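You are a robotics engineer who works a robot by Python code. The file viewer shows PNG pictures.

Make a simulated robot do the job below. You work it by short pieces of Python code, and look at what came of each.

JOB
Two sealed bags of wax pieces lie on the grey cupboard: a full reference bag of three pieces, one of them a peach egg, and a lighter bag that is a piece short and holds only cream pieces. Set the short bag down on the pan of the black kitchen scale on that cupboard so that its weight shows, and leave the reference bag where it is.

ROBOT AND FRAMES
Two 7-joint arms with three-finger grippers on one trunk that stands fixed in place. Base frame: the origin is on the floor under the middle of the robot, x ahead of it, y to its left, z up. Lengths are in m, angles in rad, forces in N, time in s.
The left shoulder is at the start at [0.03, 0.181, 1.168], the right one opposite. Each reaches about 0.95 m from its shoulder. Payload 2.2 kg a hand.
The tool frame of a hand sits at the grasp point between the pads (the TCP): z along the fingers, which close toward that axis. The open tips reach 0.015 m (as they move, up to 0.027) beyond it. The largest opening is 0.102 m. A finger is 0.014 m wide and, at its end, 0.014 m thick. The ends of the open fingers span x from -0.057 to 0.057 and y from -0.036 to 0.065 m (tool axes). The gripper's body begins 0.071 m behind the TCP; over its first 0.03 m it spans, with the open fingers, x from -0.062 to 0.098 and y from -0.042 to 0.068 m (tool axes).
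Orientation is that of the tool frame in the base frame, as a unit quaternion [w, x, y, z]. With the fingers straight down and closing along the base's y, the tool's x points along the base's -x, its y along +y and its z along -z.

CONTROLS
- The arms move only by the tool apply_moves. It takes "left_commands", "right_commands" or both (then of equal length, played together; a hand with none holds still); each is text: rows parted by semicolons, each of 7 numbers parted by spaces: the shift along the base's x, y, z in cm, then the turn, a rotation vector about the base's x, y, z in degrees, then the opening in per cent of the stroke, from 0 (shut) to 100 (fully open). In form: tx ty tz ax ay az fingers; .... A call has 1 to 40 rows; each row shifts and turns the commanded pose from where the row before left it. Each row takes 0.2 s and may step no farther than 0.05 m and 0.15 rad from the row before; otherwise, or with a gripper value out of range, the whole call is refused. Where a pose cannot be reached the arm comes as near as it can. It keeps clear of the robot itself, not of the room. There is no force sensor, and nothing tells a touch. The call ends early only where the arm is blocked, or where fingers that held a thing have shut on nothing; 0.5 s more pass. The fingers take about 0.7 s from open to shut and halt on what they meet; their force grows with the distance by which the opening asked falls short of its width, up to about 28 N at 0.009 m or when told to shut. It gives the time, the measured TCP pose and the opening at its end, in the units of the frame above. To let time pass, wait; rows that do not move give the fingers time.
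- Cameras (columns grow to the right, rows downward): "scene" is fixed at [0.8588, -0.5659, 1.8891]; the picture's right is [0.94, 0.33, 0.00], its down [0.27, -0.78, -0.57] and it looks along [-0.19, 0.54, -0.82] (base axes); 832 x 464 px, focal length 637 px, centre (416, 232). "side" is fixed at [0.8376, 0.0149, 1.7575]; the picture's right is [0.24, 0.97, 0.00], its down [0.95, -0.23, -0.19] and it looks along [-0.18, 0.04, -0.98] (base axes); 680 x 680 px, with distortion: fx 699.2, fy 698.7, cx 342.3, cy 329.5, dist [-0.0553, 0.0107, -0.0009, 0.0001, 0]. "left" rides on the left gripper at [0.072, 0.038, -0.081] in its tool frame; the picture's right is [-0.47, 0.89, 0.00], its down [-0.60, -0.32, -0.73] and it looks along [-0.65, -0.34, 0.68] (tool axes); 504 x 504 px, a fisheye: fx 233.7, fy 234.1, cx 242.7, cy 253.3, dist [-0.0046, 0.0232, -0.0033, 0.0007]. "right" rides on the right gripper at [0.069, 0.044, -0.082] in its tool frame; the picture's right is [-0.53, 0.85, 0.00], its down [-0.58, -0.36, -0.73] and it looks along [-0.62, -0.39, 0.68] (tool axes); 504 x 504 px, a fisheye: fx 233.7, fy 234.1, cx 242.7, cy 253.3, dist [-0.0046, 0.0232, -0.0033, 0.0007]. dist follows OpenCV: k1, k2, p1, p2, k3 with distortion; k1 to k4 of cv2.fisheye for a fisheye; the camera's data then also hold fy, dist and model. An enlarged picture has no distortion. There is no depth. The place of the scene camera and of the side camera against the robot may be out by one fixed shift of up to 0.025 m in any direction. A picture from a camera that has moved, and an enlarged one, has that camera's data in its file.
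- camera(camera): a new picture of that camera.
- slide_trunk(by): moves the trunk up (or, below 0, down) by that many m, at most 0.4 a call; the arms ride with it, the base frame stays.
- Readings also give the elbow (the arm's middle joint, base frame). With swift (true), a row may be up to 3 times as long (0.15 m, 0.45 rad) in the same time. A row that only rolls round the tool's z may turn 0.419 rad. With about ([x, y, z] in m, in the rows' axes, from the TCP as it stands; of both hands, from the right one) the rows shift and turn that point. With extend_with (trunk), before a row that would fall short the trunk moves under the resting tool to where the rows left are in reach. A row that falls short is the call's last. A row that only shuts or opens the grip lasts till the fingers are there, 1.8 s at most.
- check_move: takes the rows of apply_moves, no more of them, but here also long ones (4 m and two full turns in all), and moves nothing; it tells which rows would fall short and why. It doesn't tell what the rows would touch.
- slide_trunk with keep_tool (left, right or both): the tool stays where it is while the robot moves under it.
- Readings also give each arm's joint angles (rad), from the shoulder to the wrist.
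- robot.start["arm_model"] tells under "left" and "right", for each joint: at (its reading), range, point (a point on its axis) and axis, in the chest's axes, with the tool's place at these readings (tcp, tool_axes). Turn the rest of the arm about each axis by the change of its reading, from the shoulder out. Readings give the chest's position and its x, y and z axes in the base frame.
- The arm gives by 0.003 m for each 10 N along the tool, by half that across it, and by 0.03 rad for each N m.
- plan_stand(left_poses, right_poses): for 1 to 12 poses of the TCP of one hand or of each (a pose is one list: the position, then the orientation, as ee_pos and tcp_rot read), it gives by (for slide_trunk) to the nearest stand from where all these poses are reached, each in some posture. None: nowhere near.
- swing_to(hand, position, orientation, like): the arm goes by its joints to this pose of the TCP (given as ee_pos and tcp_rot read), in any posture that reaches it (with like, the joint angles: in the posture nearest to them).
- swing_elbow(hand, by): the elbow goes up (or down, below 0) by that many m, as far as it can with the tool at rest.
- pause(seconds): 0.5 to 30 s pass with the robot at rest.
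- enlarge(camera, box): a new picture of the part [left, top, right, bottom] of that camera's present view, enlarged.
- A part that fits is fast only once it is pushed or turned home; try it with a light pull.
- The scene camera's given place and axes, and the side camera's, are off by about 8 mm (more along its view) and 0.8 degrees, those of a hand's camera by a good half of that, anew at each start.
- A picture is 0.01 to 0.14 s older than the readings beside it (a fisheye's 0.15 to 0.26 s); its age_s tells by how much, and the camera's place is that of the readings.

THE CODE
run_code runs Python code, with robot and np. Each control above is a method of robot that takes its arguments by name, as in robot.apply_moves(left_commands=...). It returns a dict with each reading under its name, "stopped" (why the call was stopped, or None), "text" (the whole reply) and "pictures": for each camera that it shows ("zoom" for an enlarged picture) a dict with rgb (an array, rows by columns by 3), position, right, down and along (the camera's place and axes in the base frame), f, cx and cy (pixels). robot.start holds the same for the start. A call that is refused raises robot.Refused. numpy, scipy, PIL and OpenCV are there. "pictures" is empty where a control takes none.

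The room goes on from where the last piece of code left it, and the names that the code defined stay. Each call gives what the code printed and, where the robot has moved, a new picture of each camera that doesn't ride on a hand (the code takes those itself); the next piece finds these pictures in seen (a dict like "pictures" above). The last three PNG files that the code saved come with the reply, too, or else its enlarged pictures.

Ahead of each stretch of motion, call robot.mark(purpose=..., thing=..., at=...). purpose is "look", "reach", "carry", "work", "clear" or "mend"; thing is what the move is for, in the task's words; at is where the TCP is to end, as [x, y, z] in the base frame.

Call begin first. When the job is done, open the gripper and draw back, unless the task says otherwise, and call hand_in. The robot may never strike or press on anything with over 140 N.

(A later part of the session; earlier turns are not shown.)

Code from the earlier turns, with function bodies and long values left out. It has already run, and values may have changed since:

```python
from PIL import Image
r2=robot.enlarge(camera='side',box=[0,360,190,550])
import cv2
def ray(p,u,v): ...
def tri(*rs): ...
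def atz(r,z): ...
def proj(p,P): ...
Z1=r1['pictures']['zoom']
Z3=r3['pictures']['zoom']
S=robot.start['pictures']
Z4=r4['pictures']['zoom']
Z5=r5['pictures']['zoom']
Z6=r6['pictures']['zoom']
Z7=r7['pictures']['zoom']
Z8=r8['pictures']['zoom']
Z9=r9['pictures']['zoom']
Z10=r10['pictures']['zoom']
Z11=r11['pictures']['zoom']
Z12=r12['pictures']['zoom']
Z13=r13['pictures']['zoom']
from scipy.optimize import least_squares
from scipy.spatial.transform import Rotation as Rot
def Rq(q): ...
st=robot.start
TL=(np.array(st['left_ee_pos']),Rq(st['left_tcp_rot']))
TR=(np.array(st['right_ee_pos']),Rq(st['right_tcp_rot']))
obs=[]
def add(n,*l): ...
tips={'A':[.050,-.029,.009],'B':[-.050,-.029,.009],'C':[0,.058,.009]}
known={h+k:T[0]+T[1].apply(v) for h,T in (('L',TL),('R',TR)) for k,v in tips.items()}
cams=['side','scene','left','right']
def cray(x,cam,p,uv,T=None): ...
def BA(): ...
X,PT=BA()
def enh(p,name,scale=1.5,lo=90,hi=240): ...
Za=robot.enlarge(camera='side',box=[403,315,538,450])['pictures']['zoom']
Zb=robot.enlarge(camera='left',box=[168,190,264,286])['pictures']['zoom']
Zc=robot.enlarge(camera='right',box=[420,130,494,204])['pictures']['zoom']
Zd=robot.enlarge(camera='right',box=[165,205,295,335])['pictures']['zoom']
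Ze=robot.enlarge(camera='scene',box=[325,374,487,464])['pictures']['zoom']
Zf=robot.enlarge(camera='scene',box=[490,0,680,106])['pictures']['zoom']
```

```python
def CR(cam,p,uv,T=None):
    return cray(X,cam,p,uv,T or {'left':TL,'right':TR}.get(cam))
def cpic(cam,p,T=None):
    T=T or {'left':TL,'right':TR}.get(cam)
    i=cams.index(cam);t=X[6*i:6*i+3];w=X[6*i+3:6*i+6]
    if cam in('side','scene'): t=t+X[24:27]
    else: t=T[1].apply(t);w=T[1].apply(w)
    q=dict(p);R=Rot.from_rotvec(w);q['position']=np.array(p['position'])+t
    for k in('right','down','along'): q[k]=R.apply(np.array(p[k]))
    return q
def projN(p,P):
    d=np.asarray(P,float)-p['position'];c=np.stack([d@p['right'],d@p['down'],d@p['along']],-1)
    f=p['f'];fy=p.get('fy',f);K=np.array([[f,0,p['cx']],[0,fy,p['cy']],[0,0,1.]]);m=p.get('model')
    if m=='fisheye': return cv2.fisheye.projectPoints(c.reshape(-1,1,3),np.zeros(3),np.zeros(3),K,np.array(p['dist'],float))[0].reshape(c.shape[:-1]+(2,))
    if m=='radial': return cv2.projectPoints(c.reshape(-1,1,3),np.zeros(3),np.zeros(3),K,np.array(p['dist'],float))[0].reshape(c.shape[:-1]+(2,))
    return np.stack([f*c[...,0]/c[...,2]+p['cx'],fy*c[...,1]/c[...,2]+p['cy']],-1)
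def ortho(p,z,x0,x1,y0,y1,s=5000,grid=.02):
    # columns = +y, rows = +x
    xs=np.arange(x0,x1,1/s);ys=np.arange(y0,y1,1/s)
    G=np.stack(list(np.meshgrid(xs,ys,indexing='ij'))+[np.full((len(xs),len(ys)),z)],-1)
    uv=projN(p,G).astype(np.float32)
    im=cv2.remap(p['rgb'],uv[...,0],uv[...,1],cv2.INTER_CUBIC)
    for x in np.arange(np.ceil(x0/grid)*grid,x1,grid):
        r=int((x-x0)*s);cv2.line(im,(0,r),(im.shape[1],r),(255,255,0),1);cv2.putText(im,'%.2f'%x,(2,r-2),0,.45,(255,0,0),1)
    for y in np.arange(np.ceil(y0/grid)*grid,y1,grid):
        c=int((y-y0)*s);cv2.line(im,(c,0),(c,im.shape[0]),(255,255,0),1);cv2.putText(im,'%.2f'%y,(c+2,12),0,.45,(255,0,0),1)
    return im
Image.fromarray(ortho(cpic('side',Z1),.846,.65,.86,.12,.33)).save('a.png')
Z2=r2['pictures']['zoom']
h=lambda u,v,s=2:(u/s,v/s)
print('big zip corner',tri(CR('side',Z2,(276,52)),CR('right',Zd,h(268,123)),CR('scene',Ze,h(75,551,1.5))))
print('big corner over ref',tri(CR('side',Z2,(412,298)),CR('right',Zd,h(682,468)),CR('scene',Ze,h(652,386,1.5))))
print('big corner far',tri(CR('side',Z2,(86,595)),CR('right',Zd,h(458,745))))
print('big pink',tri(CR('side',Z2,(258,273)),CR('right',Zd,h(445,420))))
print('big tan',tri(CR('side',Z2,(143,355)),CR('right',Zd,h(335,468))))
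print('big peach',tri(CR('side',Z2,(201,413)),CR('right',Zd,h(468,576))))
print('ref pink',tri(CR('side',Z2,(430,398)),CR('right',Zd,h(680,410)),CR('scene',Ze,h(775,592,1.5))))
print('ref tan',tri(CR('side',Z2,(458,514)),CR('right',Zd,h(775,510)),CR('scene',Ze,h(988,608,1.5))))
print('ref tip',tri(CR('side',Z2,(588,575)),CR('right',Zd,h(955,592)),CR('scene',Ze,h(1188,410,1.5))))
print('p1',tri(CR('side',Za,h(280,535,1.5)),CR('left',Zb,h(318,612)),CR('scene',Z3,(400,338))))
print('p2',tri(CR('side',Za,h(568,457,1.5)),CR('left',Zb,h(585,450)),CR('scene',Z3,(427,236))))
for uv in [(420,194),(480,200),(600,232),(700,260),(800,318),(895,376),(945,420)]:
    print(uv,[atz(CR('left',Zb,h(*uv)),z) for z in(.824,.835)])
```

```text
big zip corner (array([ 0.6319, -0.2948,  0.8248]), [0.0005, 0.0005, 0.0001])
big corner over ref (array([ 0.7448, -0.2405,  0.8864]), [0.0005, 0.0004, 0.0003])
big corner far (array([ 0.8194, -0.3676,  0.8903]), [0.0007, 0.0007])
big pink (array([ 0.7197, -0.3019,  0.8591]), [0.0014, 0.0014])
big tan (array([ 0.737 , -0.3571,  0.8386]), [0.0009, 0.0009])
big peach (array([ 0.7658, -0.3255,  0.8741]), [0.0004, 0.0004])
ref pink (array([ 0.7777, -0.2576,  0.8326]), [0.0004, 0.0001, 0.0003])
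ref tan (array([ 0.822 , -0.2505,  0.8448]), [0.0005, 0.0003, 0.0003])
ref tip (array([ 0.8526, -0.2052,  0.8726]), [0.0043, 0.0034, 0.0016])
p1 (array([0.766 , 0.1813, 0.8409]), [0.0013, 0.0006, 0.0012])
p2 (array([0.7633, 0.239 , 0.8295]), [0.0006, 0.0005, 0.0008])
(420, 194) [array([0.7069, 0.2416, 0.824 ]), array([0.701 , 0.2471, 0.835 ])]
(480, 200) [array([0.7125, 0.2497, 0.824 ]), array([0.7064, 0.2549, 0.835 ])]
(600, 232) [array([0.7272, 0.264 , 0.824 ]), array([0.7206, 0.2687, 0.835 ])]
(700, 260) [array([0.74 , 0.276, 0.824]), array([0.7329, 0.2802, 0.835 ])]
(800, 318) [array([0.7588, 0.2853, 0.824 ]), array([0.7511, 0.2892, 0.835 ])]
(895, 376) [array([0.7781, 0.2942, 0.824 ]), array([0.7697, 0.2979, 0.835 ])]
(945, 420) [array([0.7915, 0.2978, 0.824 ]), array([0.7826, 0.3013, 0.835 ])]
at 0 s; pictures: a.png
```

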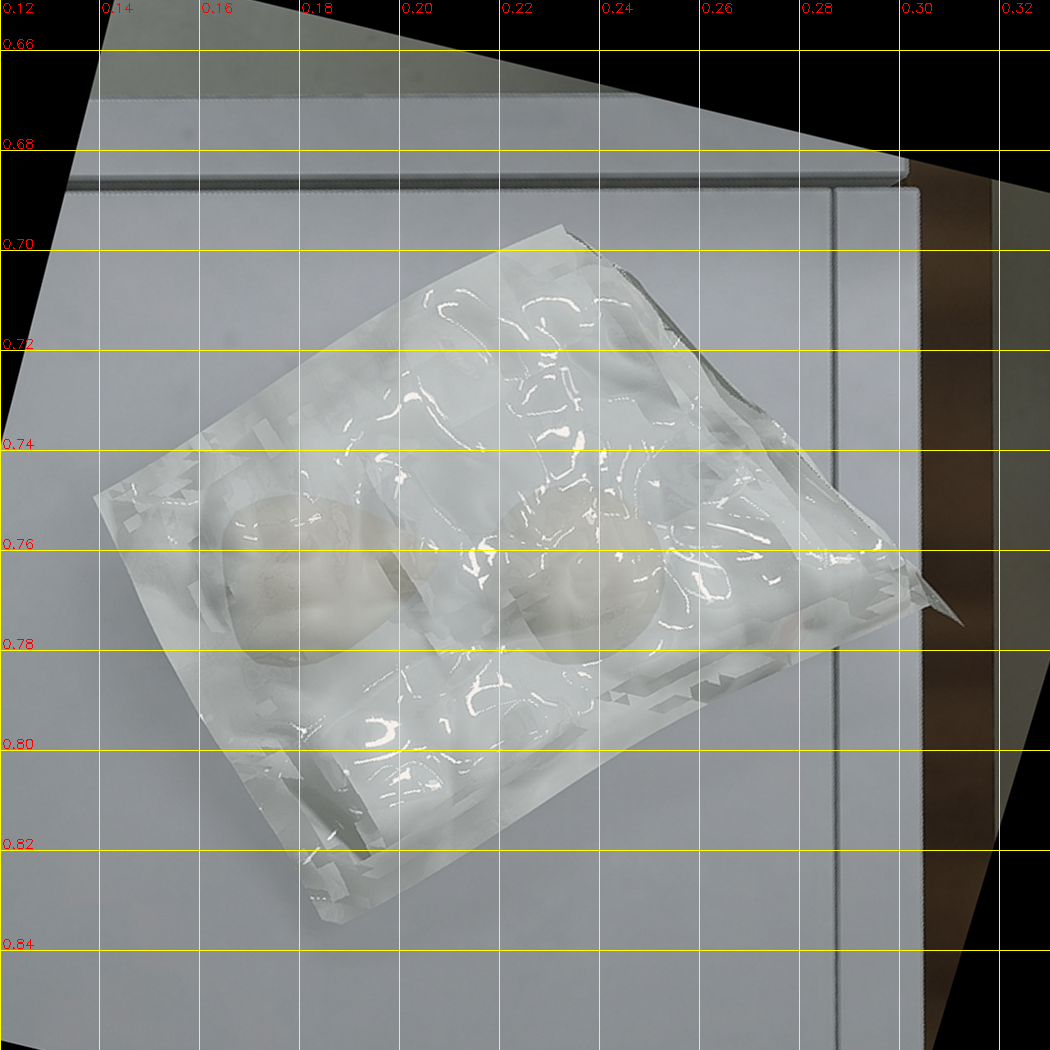

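```python
def lookat(p,P,half=.1,n=900):
    o=np.array(p['position']);a=np.array(P)-o;D=np.linalg.norm(a);a/=D
    r=np.cross(a,[0,0,1.]);r/=np.linalg.norm(r);d=np.cross(a,r);f=n/2*D/half
    u,v=np.meshgrid(np.arange(n),np.arange(n))
    G=o+a+((u-n/2)/f)[...,None]*r+((v-n/2)/f)[...,None]*d
    uv=projN(p,G).astype(np.float32)
    return dict(rgb=cv2.remap(p['rgb'],uv[...,0],uv[...,1],cv2.INTER_CUBIC),position=o,right=r,down=d,along=a,f=f,cx=n/2,cy=n/2)
Zg=robot.enlarge(camera='right',box=[436,144,480,188])['pictures']['zoom']
print(Zg['f'],Zc['f'])
BC=[.763,.22,.843]
VR=lookat(cpic('right',Zg),BC,.09);enh(VR,'a.png',1,lo=90,hi=255)
VS=lookat(cpic('scene',Z3),BC,.09);enh(VS,'b.png',1,lo=90,hi=255)
VL=lookat(cpic('left',Zb),BC,.09);enh(VL,'c.png',1,lo=90,hi=235)
def Rtool(az,p):
    az,p=np.radians([az,p])
    z=np.array([np.cos(p)*np.cos(az),np.cos(p)*np.sin(az),-np.sin(p)]);y=np.array([np.sin(p)*np.cos(az),np.sin(p)*np.sin(az),np.cos(p)])
    return Rot.from_matrix(np.c_[np.cross(y,z),y,z])
def q_of(R):
    q=R.as_quat();return [q[3],q[0],q[1],q[2]]
for az in (55,65,75):
  for p in (25,30,35):
    r=robot.plan_stand(right_poses=[[.762,.19,.855]+q_of(Rtool(az,p)),[.80,-.09,.875]+q_of(Rtool(30,p))])
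    print(az,p,r['text'])
print('table corner',tri(CR('side',S['side'],(490,20)),CR('scene',S['scene'],(290,117))))
```

```text
790.8 268.3
55 25 by: -0.2
55 30 by: -0.2
55 35 by: -0.1
65 25 by: -0.2
65 30 by: -0.2
65 35 by: -0.1
75 25 by: None
75 30 by: None
75 35 by: None
table corner (array([0.2016, 0.4333, 0.7528]), [0.0018, 0.0018])
at 0 s; pictures: scene, side, a.png, b.png, c.png
```

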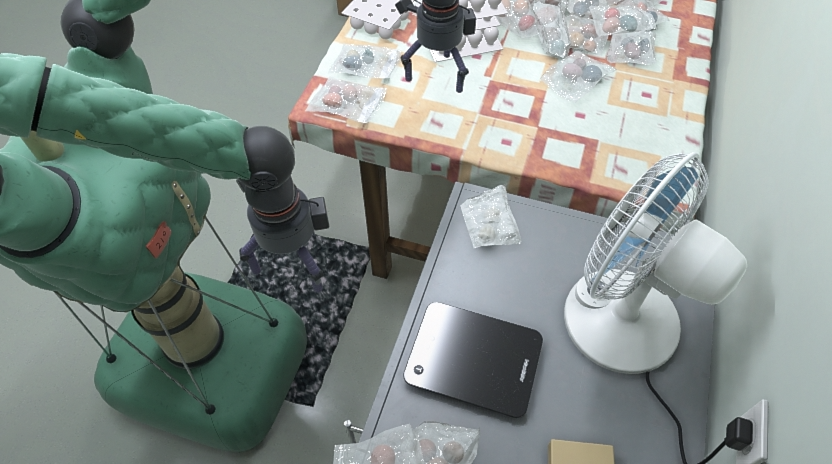

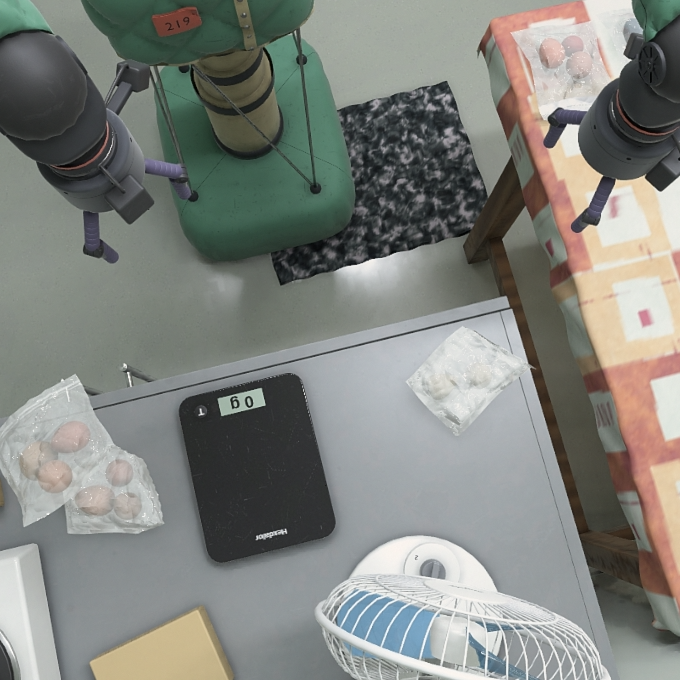

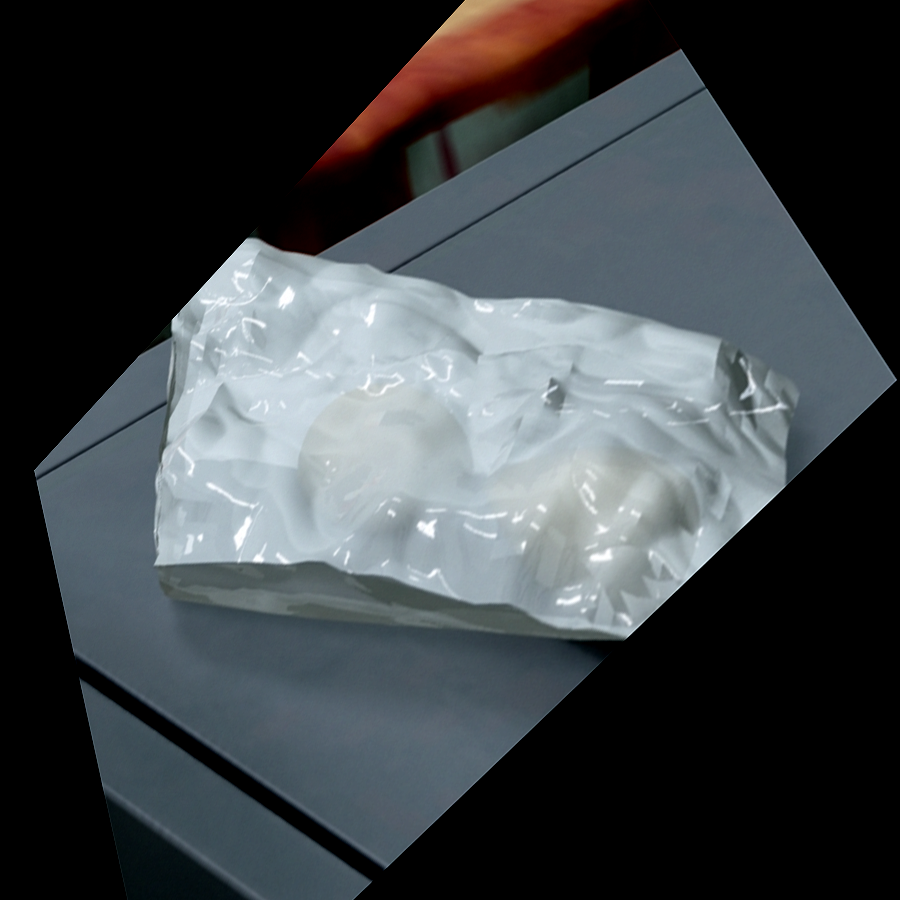

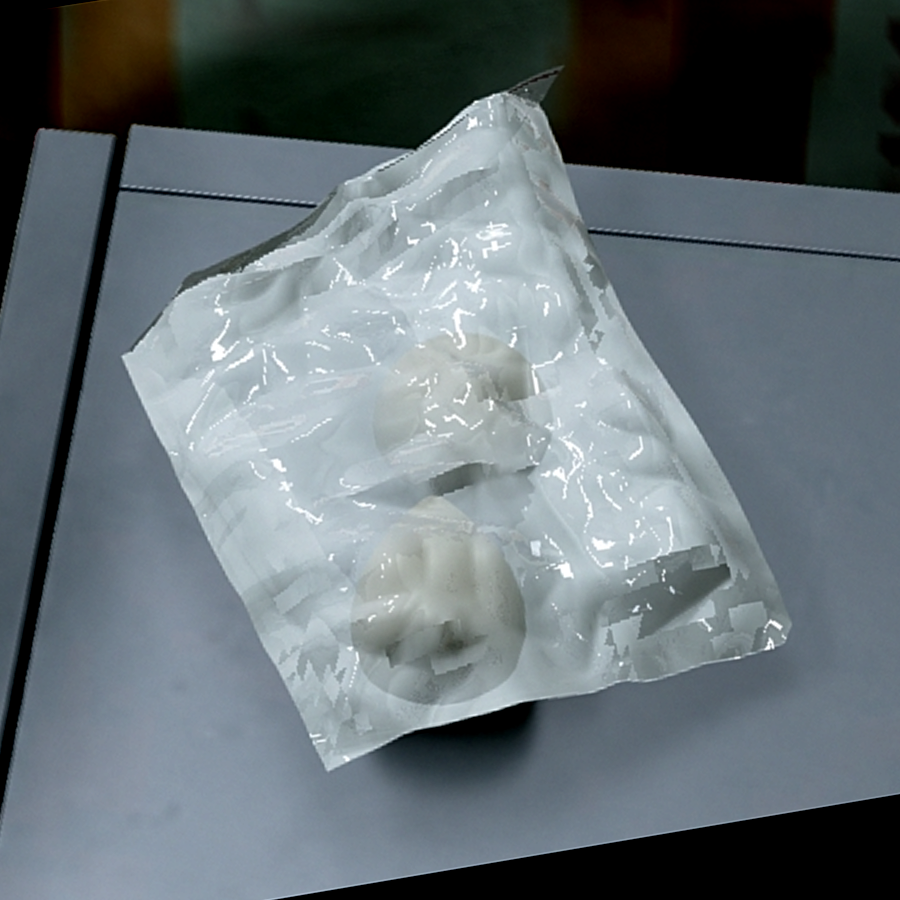

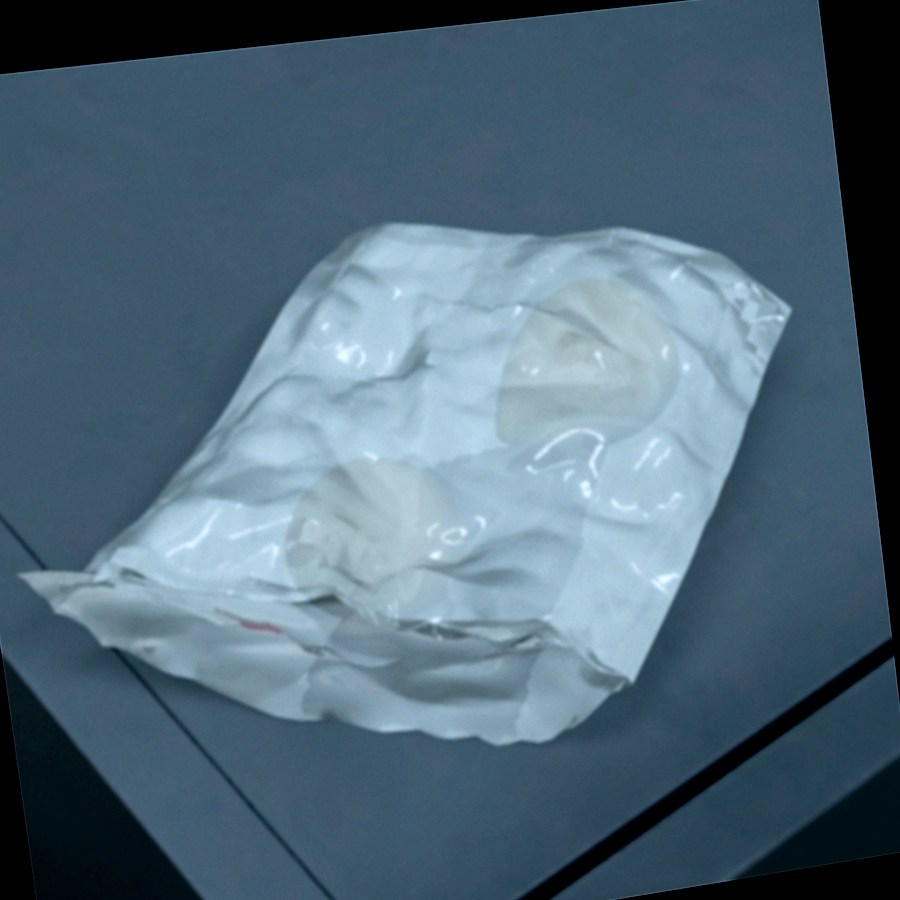

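```python
def mosaic(cam,boxes,P,half,n=1000,T=None):
    out=None
    for b in boxes:
        z=robot.enlarge(camera=cam,box=[int(v) for v in b])['pictures']['zoom']
        cp=cpic(cam,z,T);V=lookat(cp,P,half,n)
        m=dict(cp);m['rgb']=np.full_like(cp['rgb'],255);M=cv2.erode(lookat(m,P,half,n)['rgb'][...,0],np.ones((7,7),np.uint8))>250
        if out is None: out=V
        else: out['rgb'][M]=V['rgb'][M]
    return out
VR=mosaic('right',[[420,128,496,204],[422,160,462,200],[455,132,495,172],[436,144,480,188]],BC,.085)
VL=mosaic('left',[[160,180,272,292],[170,200,230,260],[175,220,235,280],[205,200,265,260]],BC,.085)
VS=mosaic('scene',[[425,178,560,253]],BC,.085)
VT=mosaic('side',[[390,305,550,465],[402,324,516,438]],BC,.085)
for V,n in((VR,'a'),(VT,'b'),(VL,'c')): enh(V,n+'.png',1,lo=100,hi=245)
```

```text
at 0 s; pictures: a.png, b.png, c.png
```

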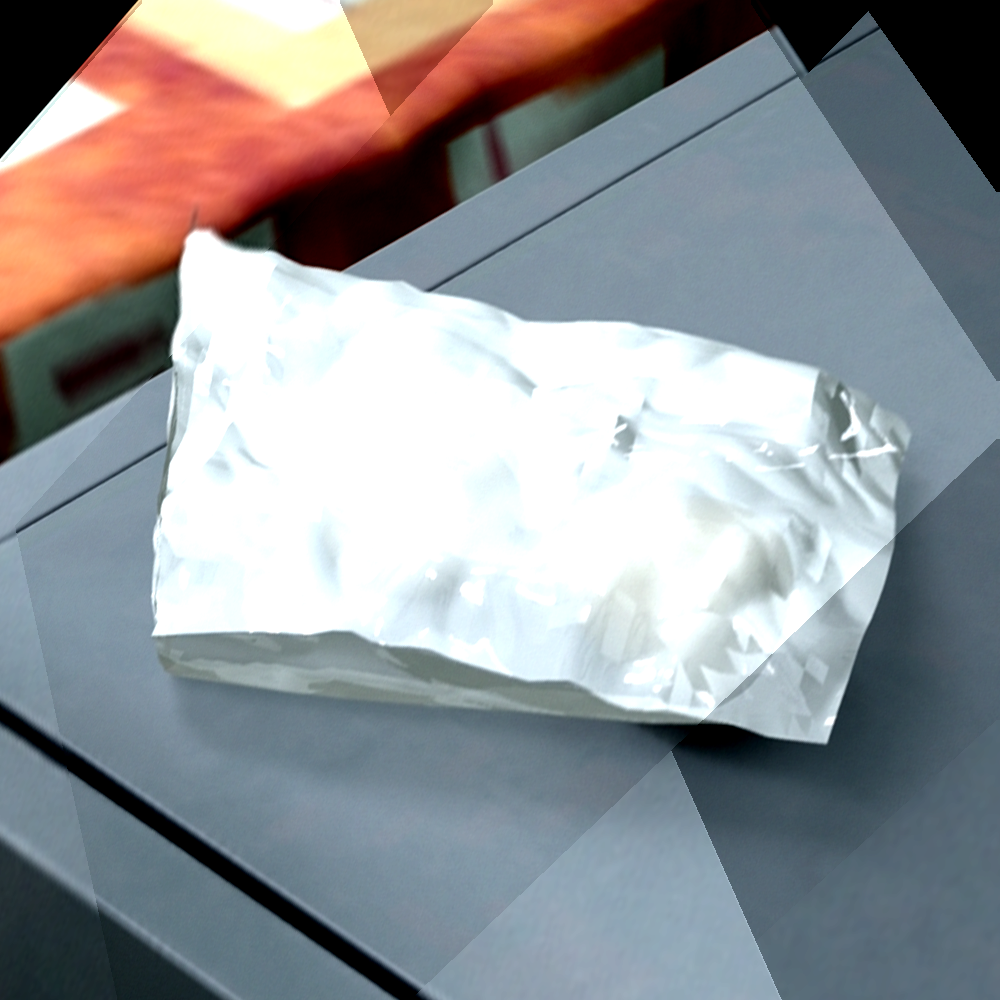

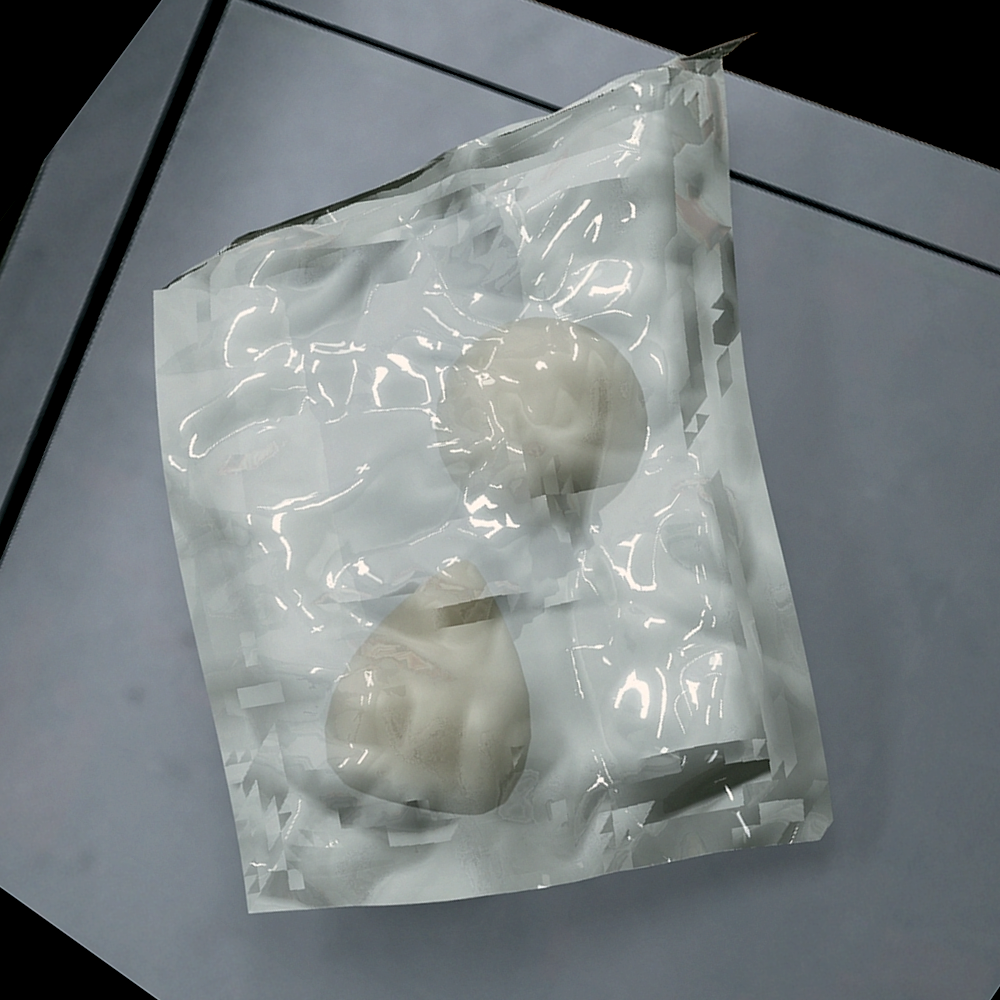

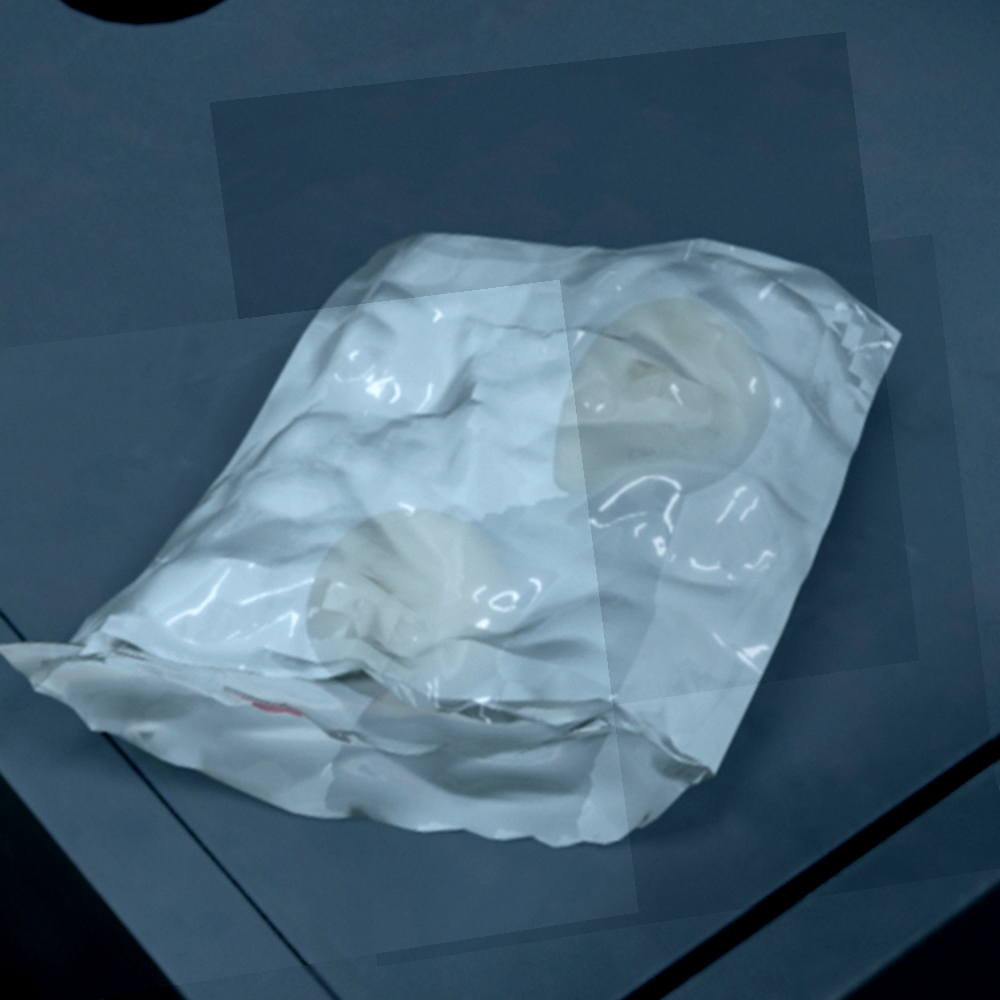

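```python
U=np.array([np.cos(np.pi/6),np.sin(np.pi/6),0]);V_=np.array([-np.sin(np.pi/6),np.cos(np.pi/6),0]);ZT=.8235
O=np.array([.7495,.1391,ZT])
def uvh(P): d=np.array(P)-O;return (1000*np.array([d@U,d@V_,d[2]])).round(1)
def dens(c,n=400):
    c=np.array(c,float);s=np.r_[0,np.cumsum(np.linalg.norm(np.diff(c,axis=0),axis=1))];t=np.linspace(0,s[-1],n)
    return np.c_[np.interp(t,s,c[:,0]),np.interp(t,s,c[:,1])]
def curve(name,pa,ca,pb,cb):
    out=[];rb=[ray(pb,*q) for q in dens(cb)]
    print(name)
    for q in ca:
        ra=ray(pa,*q)
        e=[abs((r[0]-ra[0])@np.cross(ra[1],r[1]))/np.linalg.norm(np.cross(ra[1],r[1])) for r in rb]
        i=int(np.argmin(e));P=tri(ra,rb[i])[0];out.append(P);print('  ',q,uvh(P),round(e[i]*1000,1))
    return np.array(out)
near=curve('near rim',VR,[(152,635),(250,633),(345,631),(430,648),(520,680),(575,682),(640,708),(730,724),(828,744)],VT,[(153,290),(156,375),(166,490),(180,580),(203,680),(227,790),(247,912)])
sh=curve('far shoulder',VR,[(200,229),(270,251),(340,272),(405,281),(470,299),(530,321),(625,322),(720,344),(820,368)],VT,[(668,70),(672,150),(668,260),(677,380),(695,470),(722,570),(752,660),(766,740)])
s=1000/900*.09/.085
cv_=lambda l:[((u-450)*s+500,(v-450)*s+500) for u,v in l]
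far=curve('far rim',VT,[(722,60),(731,170),(736,290),(752,420),(778,540),(806,660),(832,820)],VS,cv_([(541,105),(563,160),(588,235),(620,310),(660,380),(705,445),(750,530),(790,622)]))
bot=curve('end rim',VT,[(247,912),(330,908),(430,903),(545,888),(650,868),(740,848),(820,842)],VR,[(828,744),(845,690),(860,635),(885,570),(896,520),(900,475),(912,435)])
up=curve('upper lip',VL,[(716,773),(660,745),(612,702),(520,708),(440,703),(365,675),(260,672),(180,660),(110,635)],VT,[(153,290),(200,272),(235,250),(320,228),(400,188),(450,152),(540,118),(620,85),(668,68)])
lo=curve('lower lip',VL,[(660,815),(610,843),(555,847),(430,830),(320,815),(195,770),(97,730),(35,690)],VT,[(165,286),(230,244),(300,215),(400,176),(450,150),(510,122),(560,108),(640,70),(690,55),(755,35)])
nb=curve('near bottom',VR,[(175,676),(300,693),(450,707),(600,718),(700,723)],VT,[(208,270),(212,380),(215,500),(235,620),(265,740),(290,800)])
print('crease',uvh(tri(ray(VR,620,430),ray(VL,470,390))[0]),tri(ray(VR,620,430),ray(VL,470,390))[1])
print('peak',uvh(tri(ray(VR,820,368),ray(VL,425,234),ray(VT,766,740))[0]),tri(ray(VR,820,368),ray(VL,425,234),ray(VT,766,740))[1])
print('p1',uvh([.766,.1813,.8409]),'p2',uvh(tri(ray(VL,415,612),ray(VT,540,415),ray(VR,*cv_([(385,470)])[0]))[0]))
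```

```text
near rim
   (152, 635) [ -0.8 107.5  23.8] 0.1
   (250, 633) [-2.4 90.6 28.6] 0.1
   (345, 631) [-3.1 75.  32.6] 0.0
   (430, 648) [-3.3 61.3 31.9] 0.0
   (520, 680) [-2.6 47.2 27.7] 0.1
   (575, 682) [-1.9 38.6 28.3] 0.1
   (640, 708) [-1.4 28.5 24.6] 0.0
   (730, 724) [-0.7 14.5 23.6] 0.0
   (828, 744) [-0.6 -0.5 22.5] 0.4
far shoulder
   (200, 229) [ 91.  127.7  40.7] 0.1
   (270, 251) [ 89.5 114.2  38.9] 0.0
   (340, 272) [ 86.8 100.5  38.2] 0.1
   (405, 281) [85.1 88.2 39.2] 0.0
   (470, 299) [84.1 76.2 37.9] 0.1
   (530, 321) [84.5 65.5 34.6] 0.1
   (625, 322) [85.6 48.8 36.3] 0.0
   (720, 344) [88.1 32.4 32.6] 0.0
   (820, 368) [89.2 14.8 29.5] 0.0
far rim
   (722, 60) [101.5 131.8  27.6] 0.2
   (731, 170) [100. 113.  25.] 0.0
   (736, 290) [97.5 92.4 23.6] 0.1
   (752, 420) [96.3 69.4 24.1] 0.1
   (778, 540) [97.3 48.1 24.6] 0.0
   (806, 660) [98.7 27.6 21.3] 0.1
   (832, 820) [98.8  1.1 15.5] 0.6
end rim
   (247, 912) [ 0.7 -7.7 74. ] 0.0
   (330, 908) [13.6 -6.7 57.4] 0.0
   (430, 903) [29.7 -4.7 33.8] 0.6
   (545, 888) [49.3 -3.2 18.5] 0.5
   (650, 868) [67.4 -2.5 16.8] 0.0
   (740, 848) [83.  -1.2 13.7] 0.2
   (820, 842) [97.7 -0.2 -0.5] 0.0
upper lip
   (716, 773) [ -1.  107.9  23.1] 0.2
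   (660, 745) [  7.8 109.   26.9] 0.1
   (612, 702) [ 15.6 109.8  34.6] 0.1
   (520, 708) [ 29.2 112.6  30.1] 0.0
   (440, 703) [ 40.8 116.4  30.4] 0.1
   (365, 675) [ 51.3 119.9  36.2] 0.0
   (260, 672) [ 66.8 124.1  34.7] 0.1
   (180, 660) [ 78.9 126.9  35.3] 0.1
   (110, 635) [ 89.6 128.5  38.2] 0.0
lower lip
   (660, 815) [  6.  112.7  15. ] 0.0
   (610, 843) [ 12.3 117.   10. ] 0.1
   (555, 847) [ 20.4 119.7   8.4] 0.1
   (430, 830) [ 39.5 124.2   8.8] 0.1
   (320, 815) [ 56.1 128.9  10.3] 0.0
   (195, 770) [ 75.8 132.   15.8] 0.1
   (97, 730) [ 90.8 134.5  21.7] 0.1
   (35, 690) [100.9 134.6  26.9] 0.1
near bottom
   (175, 676) [  8.1 107.7   8. ] 0.0
   (300, 693) [ 5.6 85.5 10.7] 0.0
   (450, 707) [ 4.4 60.3 13.8] 0.0
   (600, 718) [ 5.9 36.2 14.9] 0.0
   (700, 723) [ 8.7 20.6 14.6] 0.0
crease [65.1 46.  26.8] [0.0011, 0.0011]
peak [88.1 14.2 29.7] [0.0007, 0.0015, 0.0012]
p1 [35.4 28.3 17.4] p2 [61.6 79.8  4.5]
at 0 s; pictures: none, as the robot has not moved
```

```python
AM=st['arm_model']['right'];q0=np.array(AM['at']);PTS=np.array(AM['point']);AX=np.array(AM['axis']);RG=np.array(AM['range'])
CH=np.array(st['chest position']);CA=np.array(st['chest axes']).T
def fk(q,dz=0):
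    R=np.eye(3);t=np.zeros(3);pts=[]
    for i in range(7):
        pts.append(R@PTS[i]+t)
        Ri=Rot.from_rotvec(AX[i]/np.linalg.norm(AX[i])*(q[i]-q0[i])).as_matrix()
        t=t+R@(PTS[i]-Ri@PTS[i]);R=R@Ri
    p=R@np.array(AM['tcp'])+t;Rt=R@np.array(AM['tool_axes']).T
    c=CH+[0,0,dz]
    return CA@p+c,Rot.from_matrix(CA@Rt),np.array(pts)@CA.T+c
print(fk(q0)[0],q_of(fk(q0)[1]))
def ik(P,R,dz,qs=None):
    qs=q0 if qs is None else qs
    def f(q):
        p,r,_=fk(q,dz);return np.r_[(p-P)*100,(r*R.inv()).as_rotvec()*20,.03*(q-qs)]
    s=least_squares(f,np.clip(qs,RG[:,0]+.021,RG[:,1]-.021),bounds=(RG[:,0]+.02,RG[:,1]-.02));return s.x,np.linalg.norm(s.fun[:6])
for az in (55,60,65):
  for p in (25,):
    for dz in (0,-.05,-.1,-.15,-.2):
        q,e=ik(np.array([.757,.19,.85]),Rtool(az,p),dz);pts=fk(q,dz)[2]
        print(az,p,dz,q.round(2),round(e,2),'sh-wr',round(np.linalg.norm(pts[5]-pts[1]),3),'elbow',pts[3].round(2))
def rows_to(P0,R0,P1,R1,g):
    return ' '.join('%.3f'%v for v in np.r_[(np.array(P1)-P0)*100,np.degrees((R1*R0.inv()).as_rotvec()),g])
for az in (50,55,60,65):
    print(az,robot.check_move(right_commands=rows_to(TR[0],TR[1],[.757,.19,.85],Rtool(az,25),100))['text'])
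print('knuckles',[TL[1].inv().apply(tri(*r)[0]-TL[0]).round(4) for r in ([CR('side',Z10,(297,541)),CR('scene',Z11,(515,305))],[CR('side',Z10,(153,122)),CR('scene',Z11,(268,254))])])
```

```text
[ 0.5258533 -0.1154562  1.0832048] [np.float64(-0.001100096374778378), np.float64(-4.984170338180156e-05), np.float64(0.999996747964678), np.float64(-0.002300296467659229)]
55 25 0 [-0.19  1.38  0.73  0.14  1.3   0.48 -0.4 ] 0.0 sh-wr 0.679 elbow [ 0.35 -0.09  1.1 ]
55 25 -0.05 [-0.21  1.2   0.81  0.23  1.29  0.46 -0.37] 0.0 sh-wr 0.664 elbow [ 0.35 -0.1   1.1 ]
55 25 -0.1 [-0.24  1.06  0.83  0.33  1.26  0.45 -0.32] 0.0 sh-wr 0.653 elbow [ 0.35 -0.11  1.09]
55 25 -0.15 [-0.27  0.95  0.8   0.45  1.22  0.44 -0.26] 0.0 sh-wr 0.645 elbow [ 0.35 -0.11  1.08]
55 25 -0.2 [-0.29  0.88  0.72  0.58  1.17  0.42 -0.19] 0.0 sh-wr 0.642 elbow [ 0.35 -0.12  1.07]
60 25 0 [-0.17  1.43  0.48  0.38  1.31  0.56 -0.48] 0.0 sh-wr 0.69 elbow [ 0.37 -0.1   1.12]
60 25 -0.05 [-0.19  1.27  0.56  0.46  1.3   0.54 -0.45] 0.0 sh-wr 0.675 elbow [ 0.37 -0.11  1.11]
60 25 -0.1 [-0.22  1.14  0.58  0.55  1.28  0.52 -0.41] 0.0 sh-wr 0.664 elbow [ 0.37 -0.11  1.11]
60 25 -0.15 [-0.25  1.05  0.55  0.64  1.24  0.51 -0.34] 0.0 sh-wr 0.657 elbow [ 0.37 -0.12  1.1 ]
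60 25 -0.2 [-0.27  0.99  0.47  0.75  1.18  0.51 -0.26] 0.0 sh-wr 0.653 elbow [ 0.36 -0.12  1.08]
65 25 0 [-0.15  1.55  0.22  0.52  1.23  0.64 -0.47] 0.0 sh-wr 0.702 elbow [ 0.39 -0.11  1.12]
65 25 -0.05 [-0.18  1.38  0.31  0.6   1.24  0.62 -0.45] 0.0 sh-wr 0.688 elbow [ 0.39 -0.11  1.12]
65 25 -0.1 [-0.2   1.26  0.33  0.68  1.22  0.61 -0.41] 0.0 sh-wr 0.677 elbow [ 0.39 -0.12  1.11]
65 25 -0.15 [-0.23  1.17  0.31  0.76  1.18  0.6  -0.34] 0.0 sh-wr 0.67 elbow [ 0.38 -0.12  1.1 ]
65 25 -0.2 [-0.25  1.1   0.26  0.84  1.12  0.6  -0.25] 0.0 sh-wr 0.666 elbow [ 0.38 -0.13  1.08]
50 every row is in reach
55 every row is in reach
60 every row is in reach
65 every row is in reach
knuckles [array([-0.0559, -0.0321, -0.0387]), array([ 0.0565, -0.0342, -0.0391])]
at 0 s; pictures: scene, side
```

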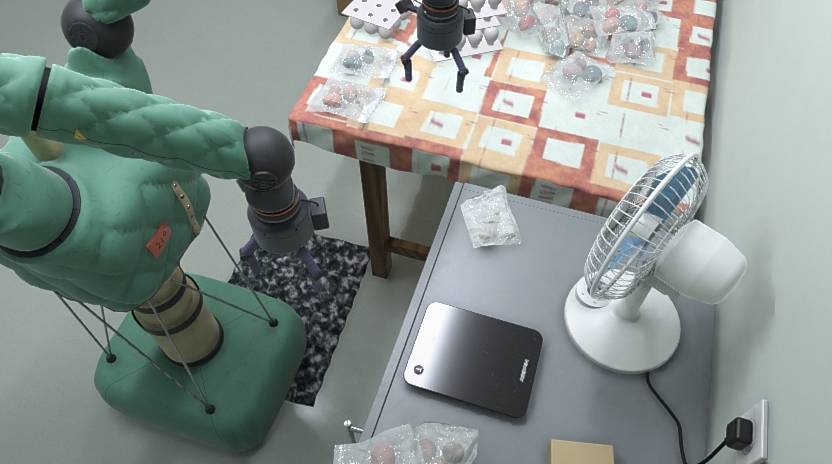

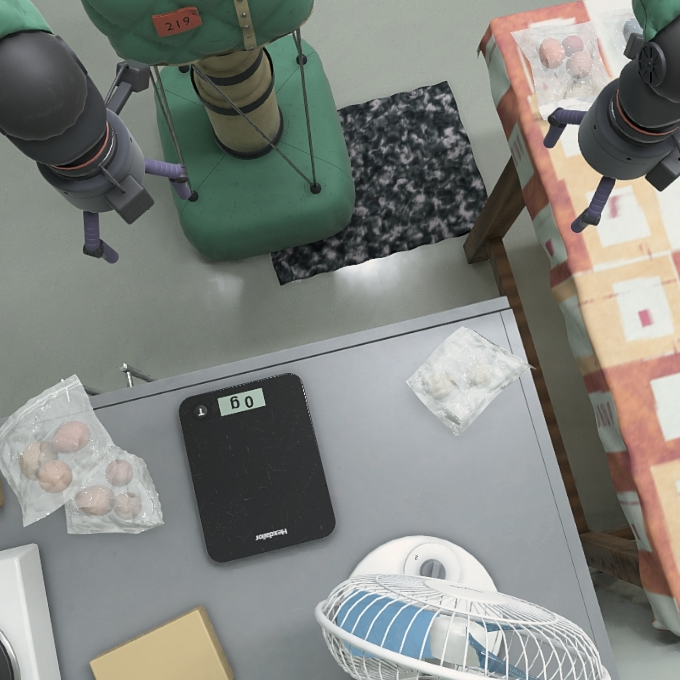

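```python
from scipy.spatial.transform import Slerp
def W(u,v,h): return O+U*u/1000+V_*v/1000+np.array([0,0,h/1000])
def mkrows(P0,R0,poses):
    out=[]
    for P,R,g in poses:
        out.append(rows_to(P0,R0,P,R,g));P0,R0=np.array(P),R
    return '; '.join(out)
def ease(n): t=np.arange(1,n+1)/n;return t*t*(3-2*t)
def line(P0,R0,P1,R1,n,g0,g1=None):
    g1=g0 if g1 is None else g1
    sl=Slerp([0,1],Rot.concatenate([R0,R1]))
    return [(np.array(P0)+(np.array(P1)-P0)*s,sl(s),g0+(g1-g0)*s) for s in ease(n)]
AZ,PI=66,23
RG_=Rtool(AZ,PI);H=np.array([np.cos(np.radians(AZ)),np.sin(np.radians(AZ)),0])
PG=W(26.5,36.5,8.5)-RG_.apply([0,-.029,.009])
PPRE=PG-H*.065+[0,0,.03]
print(PG,PPRE)
print('scale',[atz(CR('side',Z4,uv),.843) for uv in [(280,80),(550,290),(400,615),(140,390)]])
print('fan front',[atz(CR('side',S['side'],uv),z) for uv,z in [((360,575),1.1),((317,610),1.12),((420,535),.84),((350,575),.83)]])
RP=Rtool(30,PI);PP=np.array([.80,-.09,.875])
poses=line(TR[0],TR[1],PPRE,RG_,14,100)+line(PPRE,RG_,PG,RG_,4,100)+line(PG,RG_,PG-H*.02+[0,0,.07],RG_,4,100)+line(PG-H*.02+[0,0,.07],RG_,PP+[0,0,.05],RP,12,100)+line(PP+[0,0,.05],RP,PP,RP,3,100)
print(robot.check_move(right_commands=mkrows(TR[0],TR[1],poses))['text'])
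q=q0
for i,(P,R,g) in enumerate(poses):
    q,e=ik(P,R,0,q)
    if i%3==0 or i==len(poses)-1: print(i,P.round(3),q.round(2),round(e,2),fk(q)[2][3].round(2),fk(q)[2][5].round(2))
```

```text
[0.75543886 0.18674319 0.86221122] [0.72900098 0.12736273 0.89221122]
scale [array([ 0.7006, -0.0819,  0.843 ]), array([0.8107, 0.0076, 0.843 ]), array([ 0.9206, -0.0796,  0.843 ]), array([ 0.8105, -0.1631,  0.843 ])]
fan front [array([0.9361, 0.0248, 1.1   ]), array([ 0.9533, -0.019 ,  1.12  ]), array([0.9457, 0.1079, 0.84  ]), array([0.9742, 0.0084, 0.83  ])]
every row is in reach
0 [ 0.526 -0.117  1.081] [-0.21  0.47  0.1   1.7  -0.4   0.98  0.46] 0.0 [ 0.24 -0.24  1.47] [ 0.52 -0.12  1.31]
3 [ 0.564 -0.072  1.046] [-0.17  0.57  0.12  1.63 -0.18  0.8   0.36] 0.0 [ 0.27 -0.24  1.45] [ 0.55 -0.12  1.27]
6 [0.626 0.003 0.988] [-0.11  0.76  0.17  1.48  0.36  0.57 -0.01] 0.0 [ 0.33 -0.22  1.38] [ 0.59 -0.12  1.18]
9 [0.688 0.078 0.93 ] [-0.08  0.99  0.29  1.18  1.09  0.57 -0.57] 0.0 [ 0.38 -0.2   1.29] [ 0.62 -0.09  1.07]
12 [0.726 0.124 0.895] [-0.07  1.22  0.31  0.92  1.4   0.68 -0.76] 0.0 [ 0.39 -0.17  1.21] [ 0.64 -0.07  0.99]
15 [0.742 0.157 0.877] [-0.11  1.38  0.23  0.79  1.38  0.67 -0.68] 0.0 [ 0.4  -0.14  1.17] [ 0.66 -0.04  0.97]
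18 [0.754 0.184 0.873] [-0.14  1.5   0.15  0.68  1.32  0.66 -0.57] 0.0 [ 0.4  -0.12  1.15] [ 0.67 -0.01  0.96]
21 [0.747 0.168 0.932] [-0.15  1.29  0.21  0.85  1.36  0.65 -0.61] 0.0 [ 0.39 -0.14  1.21] [ 0.66 -0.02  1.02]
24 [0.756 0.128 0.931] [-0.11  1.2   0.29  0.91  1.48  0.6  -0.72] 0.0 [ 0.39 -0.16  1.23] [ 0.65 -0.05  1.02]
27 [0.774 0.039 0.929] [-0.02  1.04  0.43  0.97  1.74  0.53 -0.94] 0.0 [ 0.38 -0.2   1.24] [ 0.63 -0.12  1.02]
30 [ 0.792 -0.05   0.926] [ 0.07  0.93  0.55  0.96  1.99  0.48 -1.12] 0.0 [ 0.37 -0.24  1.25] [ 0.62 -0.17  1.02]
33 [ 0.8   -0.09   0.925] [ 0.11  0.89  0.6   0.93  2.1   0.46 -1.19] 0.0 [ 0.36 -0.25  1.24] [ 0.62 -0.2   1.01]
36 [ 0.8   -0.09   0.875] [ 0.14  1.01  0.59  0.85  2.11  0.49 -1.23] 0.0 [ 0.37 -0.25  1.2 ] [ 0.62 -0.2   0.96]
at 0 s; pictures: scene, side
```

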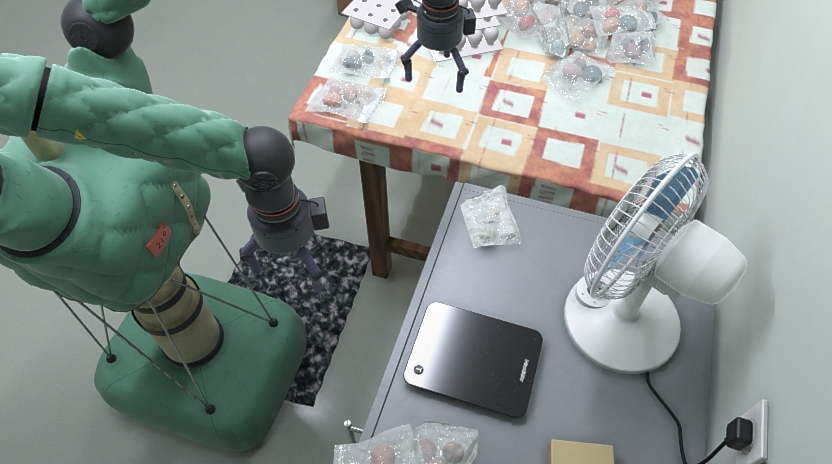

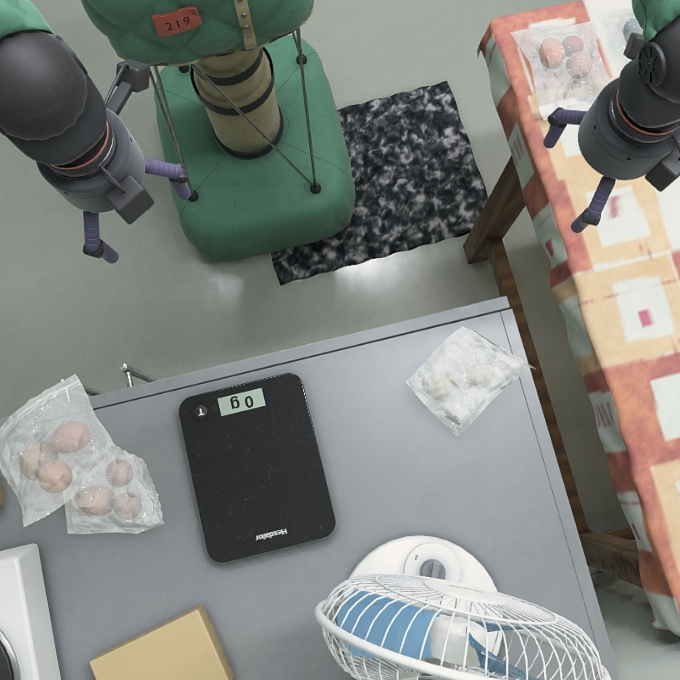

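```python
cmd=[TR[0].copy(),TR[1]]
def go(poses,**k):
    global TRn
    r=robot.apply_moves(right_commands=mkrows(cmd[0],cmd[1],poses),**k)
    cmd[0],cmd[1]=np.array(poses[-1][0]),poses[-1][1]
    TRn=(np.array(r['right_ee_pos']),Rq(r['right_tcp_rot']))
    print(r['text']);print('stopped',r['stopped'],'err mm',((TRn[0]-cmd[0])*1000).round(1),'deg',np.degrees((TRn[1]*cmd[1].inv()).as_rotvec()).round(2))
    return r
robot.mark(purpose='reach',thing='short bag',at=[float(v) for v in PG])
r=go(line(cmd[0],cmd[1],PPRE,RG_,15,100))
T1=TRn
Hc=robot.camera(camera='right')['pictures']['right']
Image.fromarray(Hc['rgb']).resize((1008,1008),Image.BICUBIC).save('a.png')
for n in('c1','c2','c3','c4','cupc','cupg'): print(n,proj(cpic('right',Hc,T1),PT[n]).round())
```

```text
time: 4.3
left_ee_pos: [0.6019, 0.3645, 1.0664]
left_tcp_rot: [0.001, 0.0, 1.0, 0.001]
left_grip_width: 0.1001
left_joint angles: [0.232, 0.653, -0.005, 1.306, -0.374, 1.133, -0.082]
left_elbow: [0.2814, 0.3336, 1.4051]
right_ee_pos: [0.7317, 0.127, 0.8908]
right_tcp_rot: [0.113, 0.171, 0.816, 0.541]
right_grip_width: 0.0996
right_joint angles: [-0.08, 1.281, 0.276, 0.878, 1.395, 0.684, -0.733]
right_elbow: [0.3937, -0.1574, 1.1951]
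right joints allow a turn about the tool's z of: [3.665, -2.618]
trunk travel left (down, up): [-0.252, 0.288]
chest position: [-0.0028, -0.0073, 1.1673]
chest axes: [[1.0, 0.0, 0.0027], [0.0, 1.0, 0.0061], [-0.0027, -0.0061, 1.0]]
stopped None err mm [ 2.7 -0.4 -1.4] deg [ 0.09 -0.    0.35]
c1 [179. 106.]
c2 [214. 245.]
c3 [268. 220.]
c4 [258.  97.]
cupc [174.  59.]
cupg [169.  69.]
at 4 s; pictures: scene, side, a.png
```

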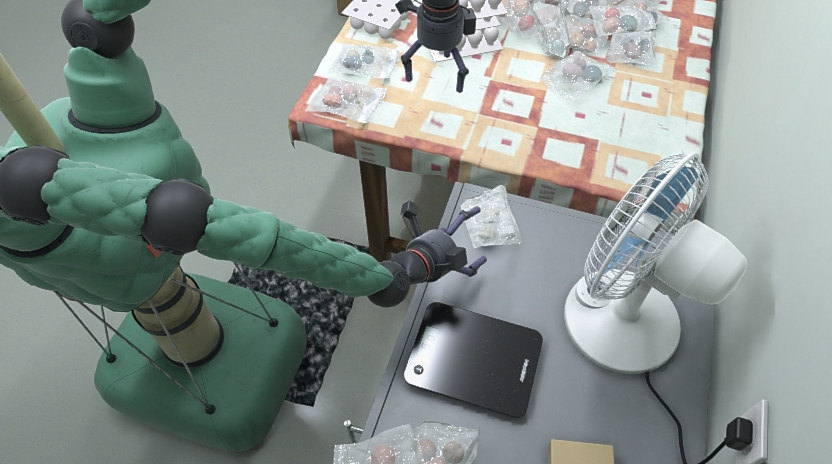

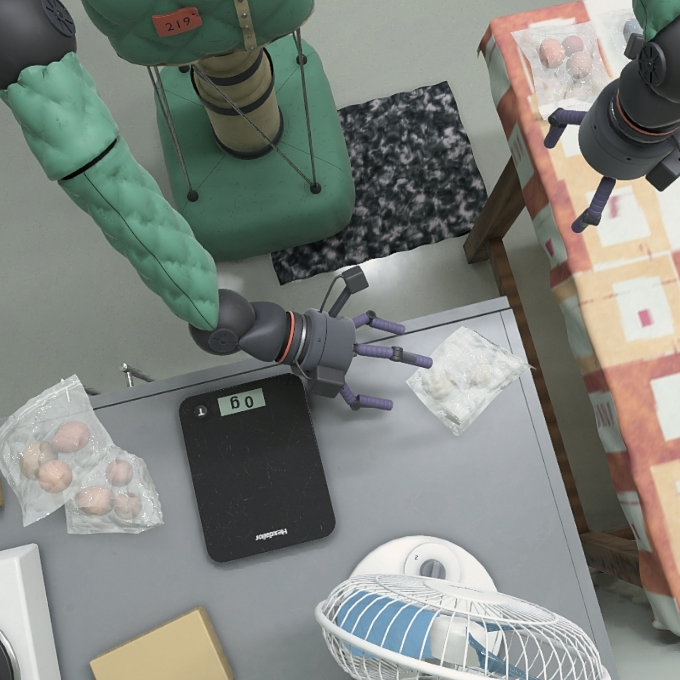

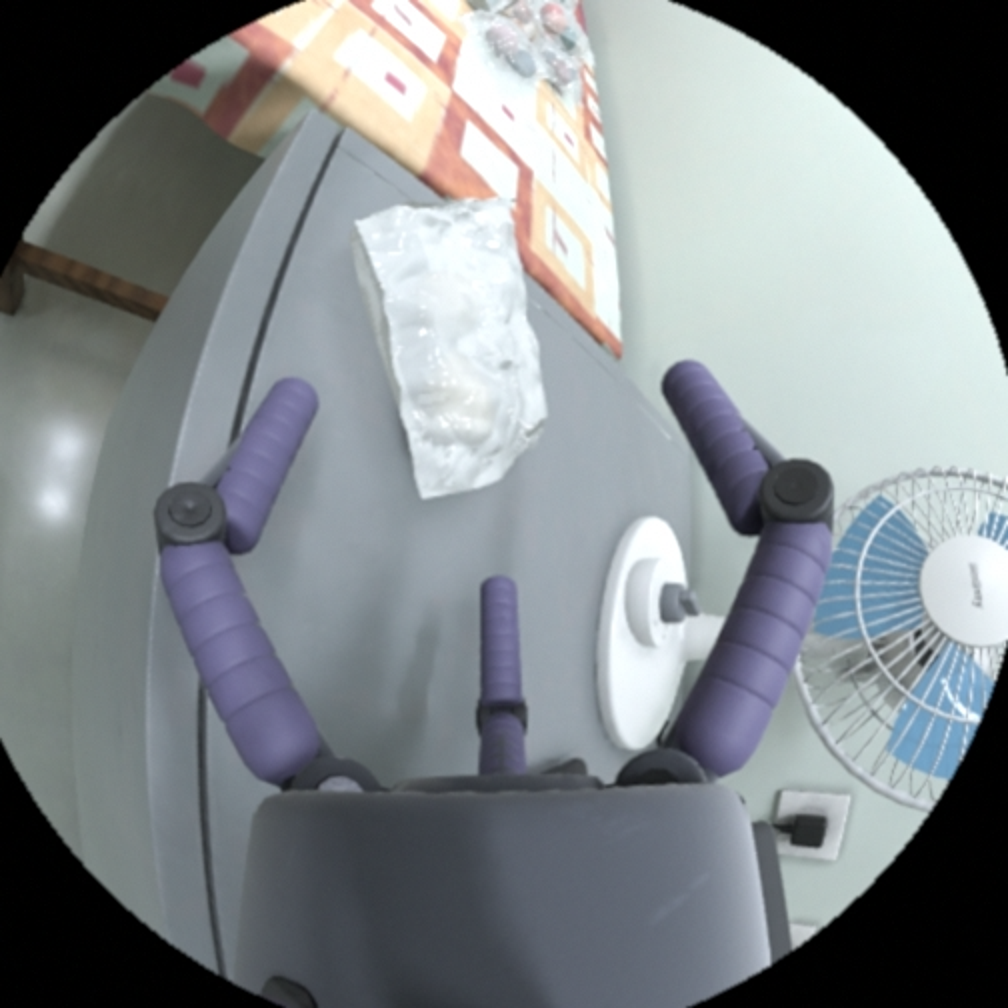

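```python
Y1=robot.enlarge(camera='side',box=[335,300,455,420])['pictures']['zoom']
Y2=robot.enlarge(camera='scene',box=[390,190,550,280])['pictures']['zoom']
r=robot.enlarge(camera='left',box=[110,180,230,300]);Y3=r['pictures']['zoom']
Y4=robot.enlarge(camera='right',box=[130,45,345,260])['pictures']['zoom']
print(Y3['position'],Y4['position'])
Image.fromarray(Y1['rgb']).save('a.png');Image.fromarray(Y2['rgb']).save('b.png')
Image.fromarray(np.hstack([Y3['rgb'],Y4['rgb']])).resize((2016,1008),Image.BICUBIC).save('c.png')
for k,v in tips.items():
    P=T1[0]+T1[1].apply(v);print(k,P.round(4),proj(cpic('side',Y1),P).round(),proj(cpic('scene',Y2),P).round(),(2*proj(cpic('left',Y3),P)).round())
```

```text
[0.5304 0.403  1.1469] [0.6445 0.103  0.9629]
A [0.6847 0.1443 0.8606] [358. 180.] [278. 224.] [400. 468.]
B [0.7763 0.1042 0.8606] [288. 603.] [484. 373.] [539. 743.]
C [0.7441 0.1553 0.9407] [507. 366.] [453. 117.] [536. 883.]
at 4 s; pictures: a.png, b.png
```

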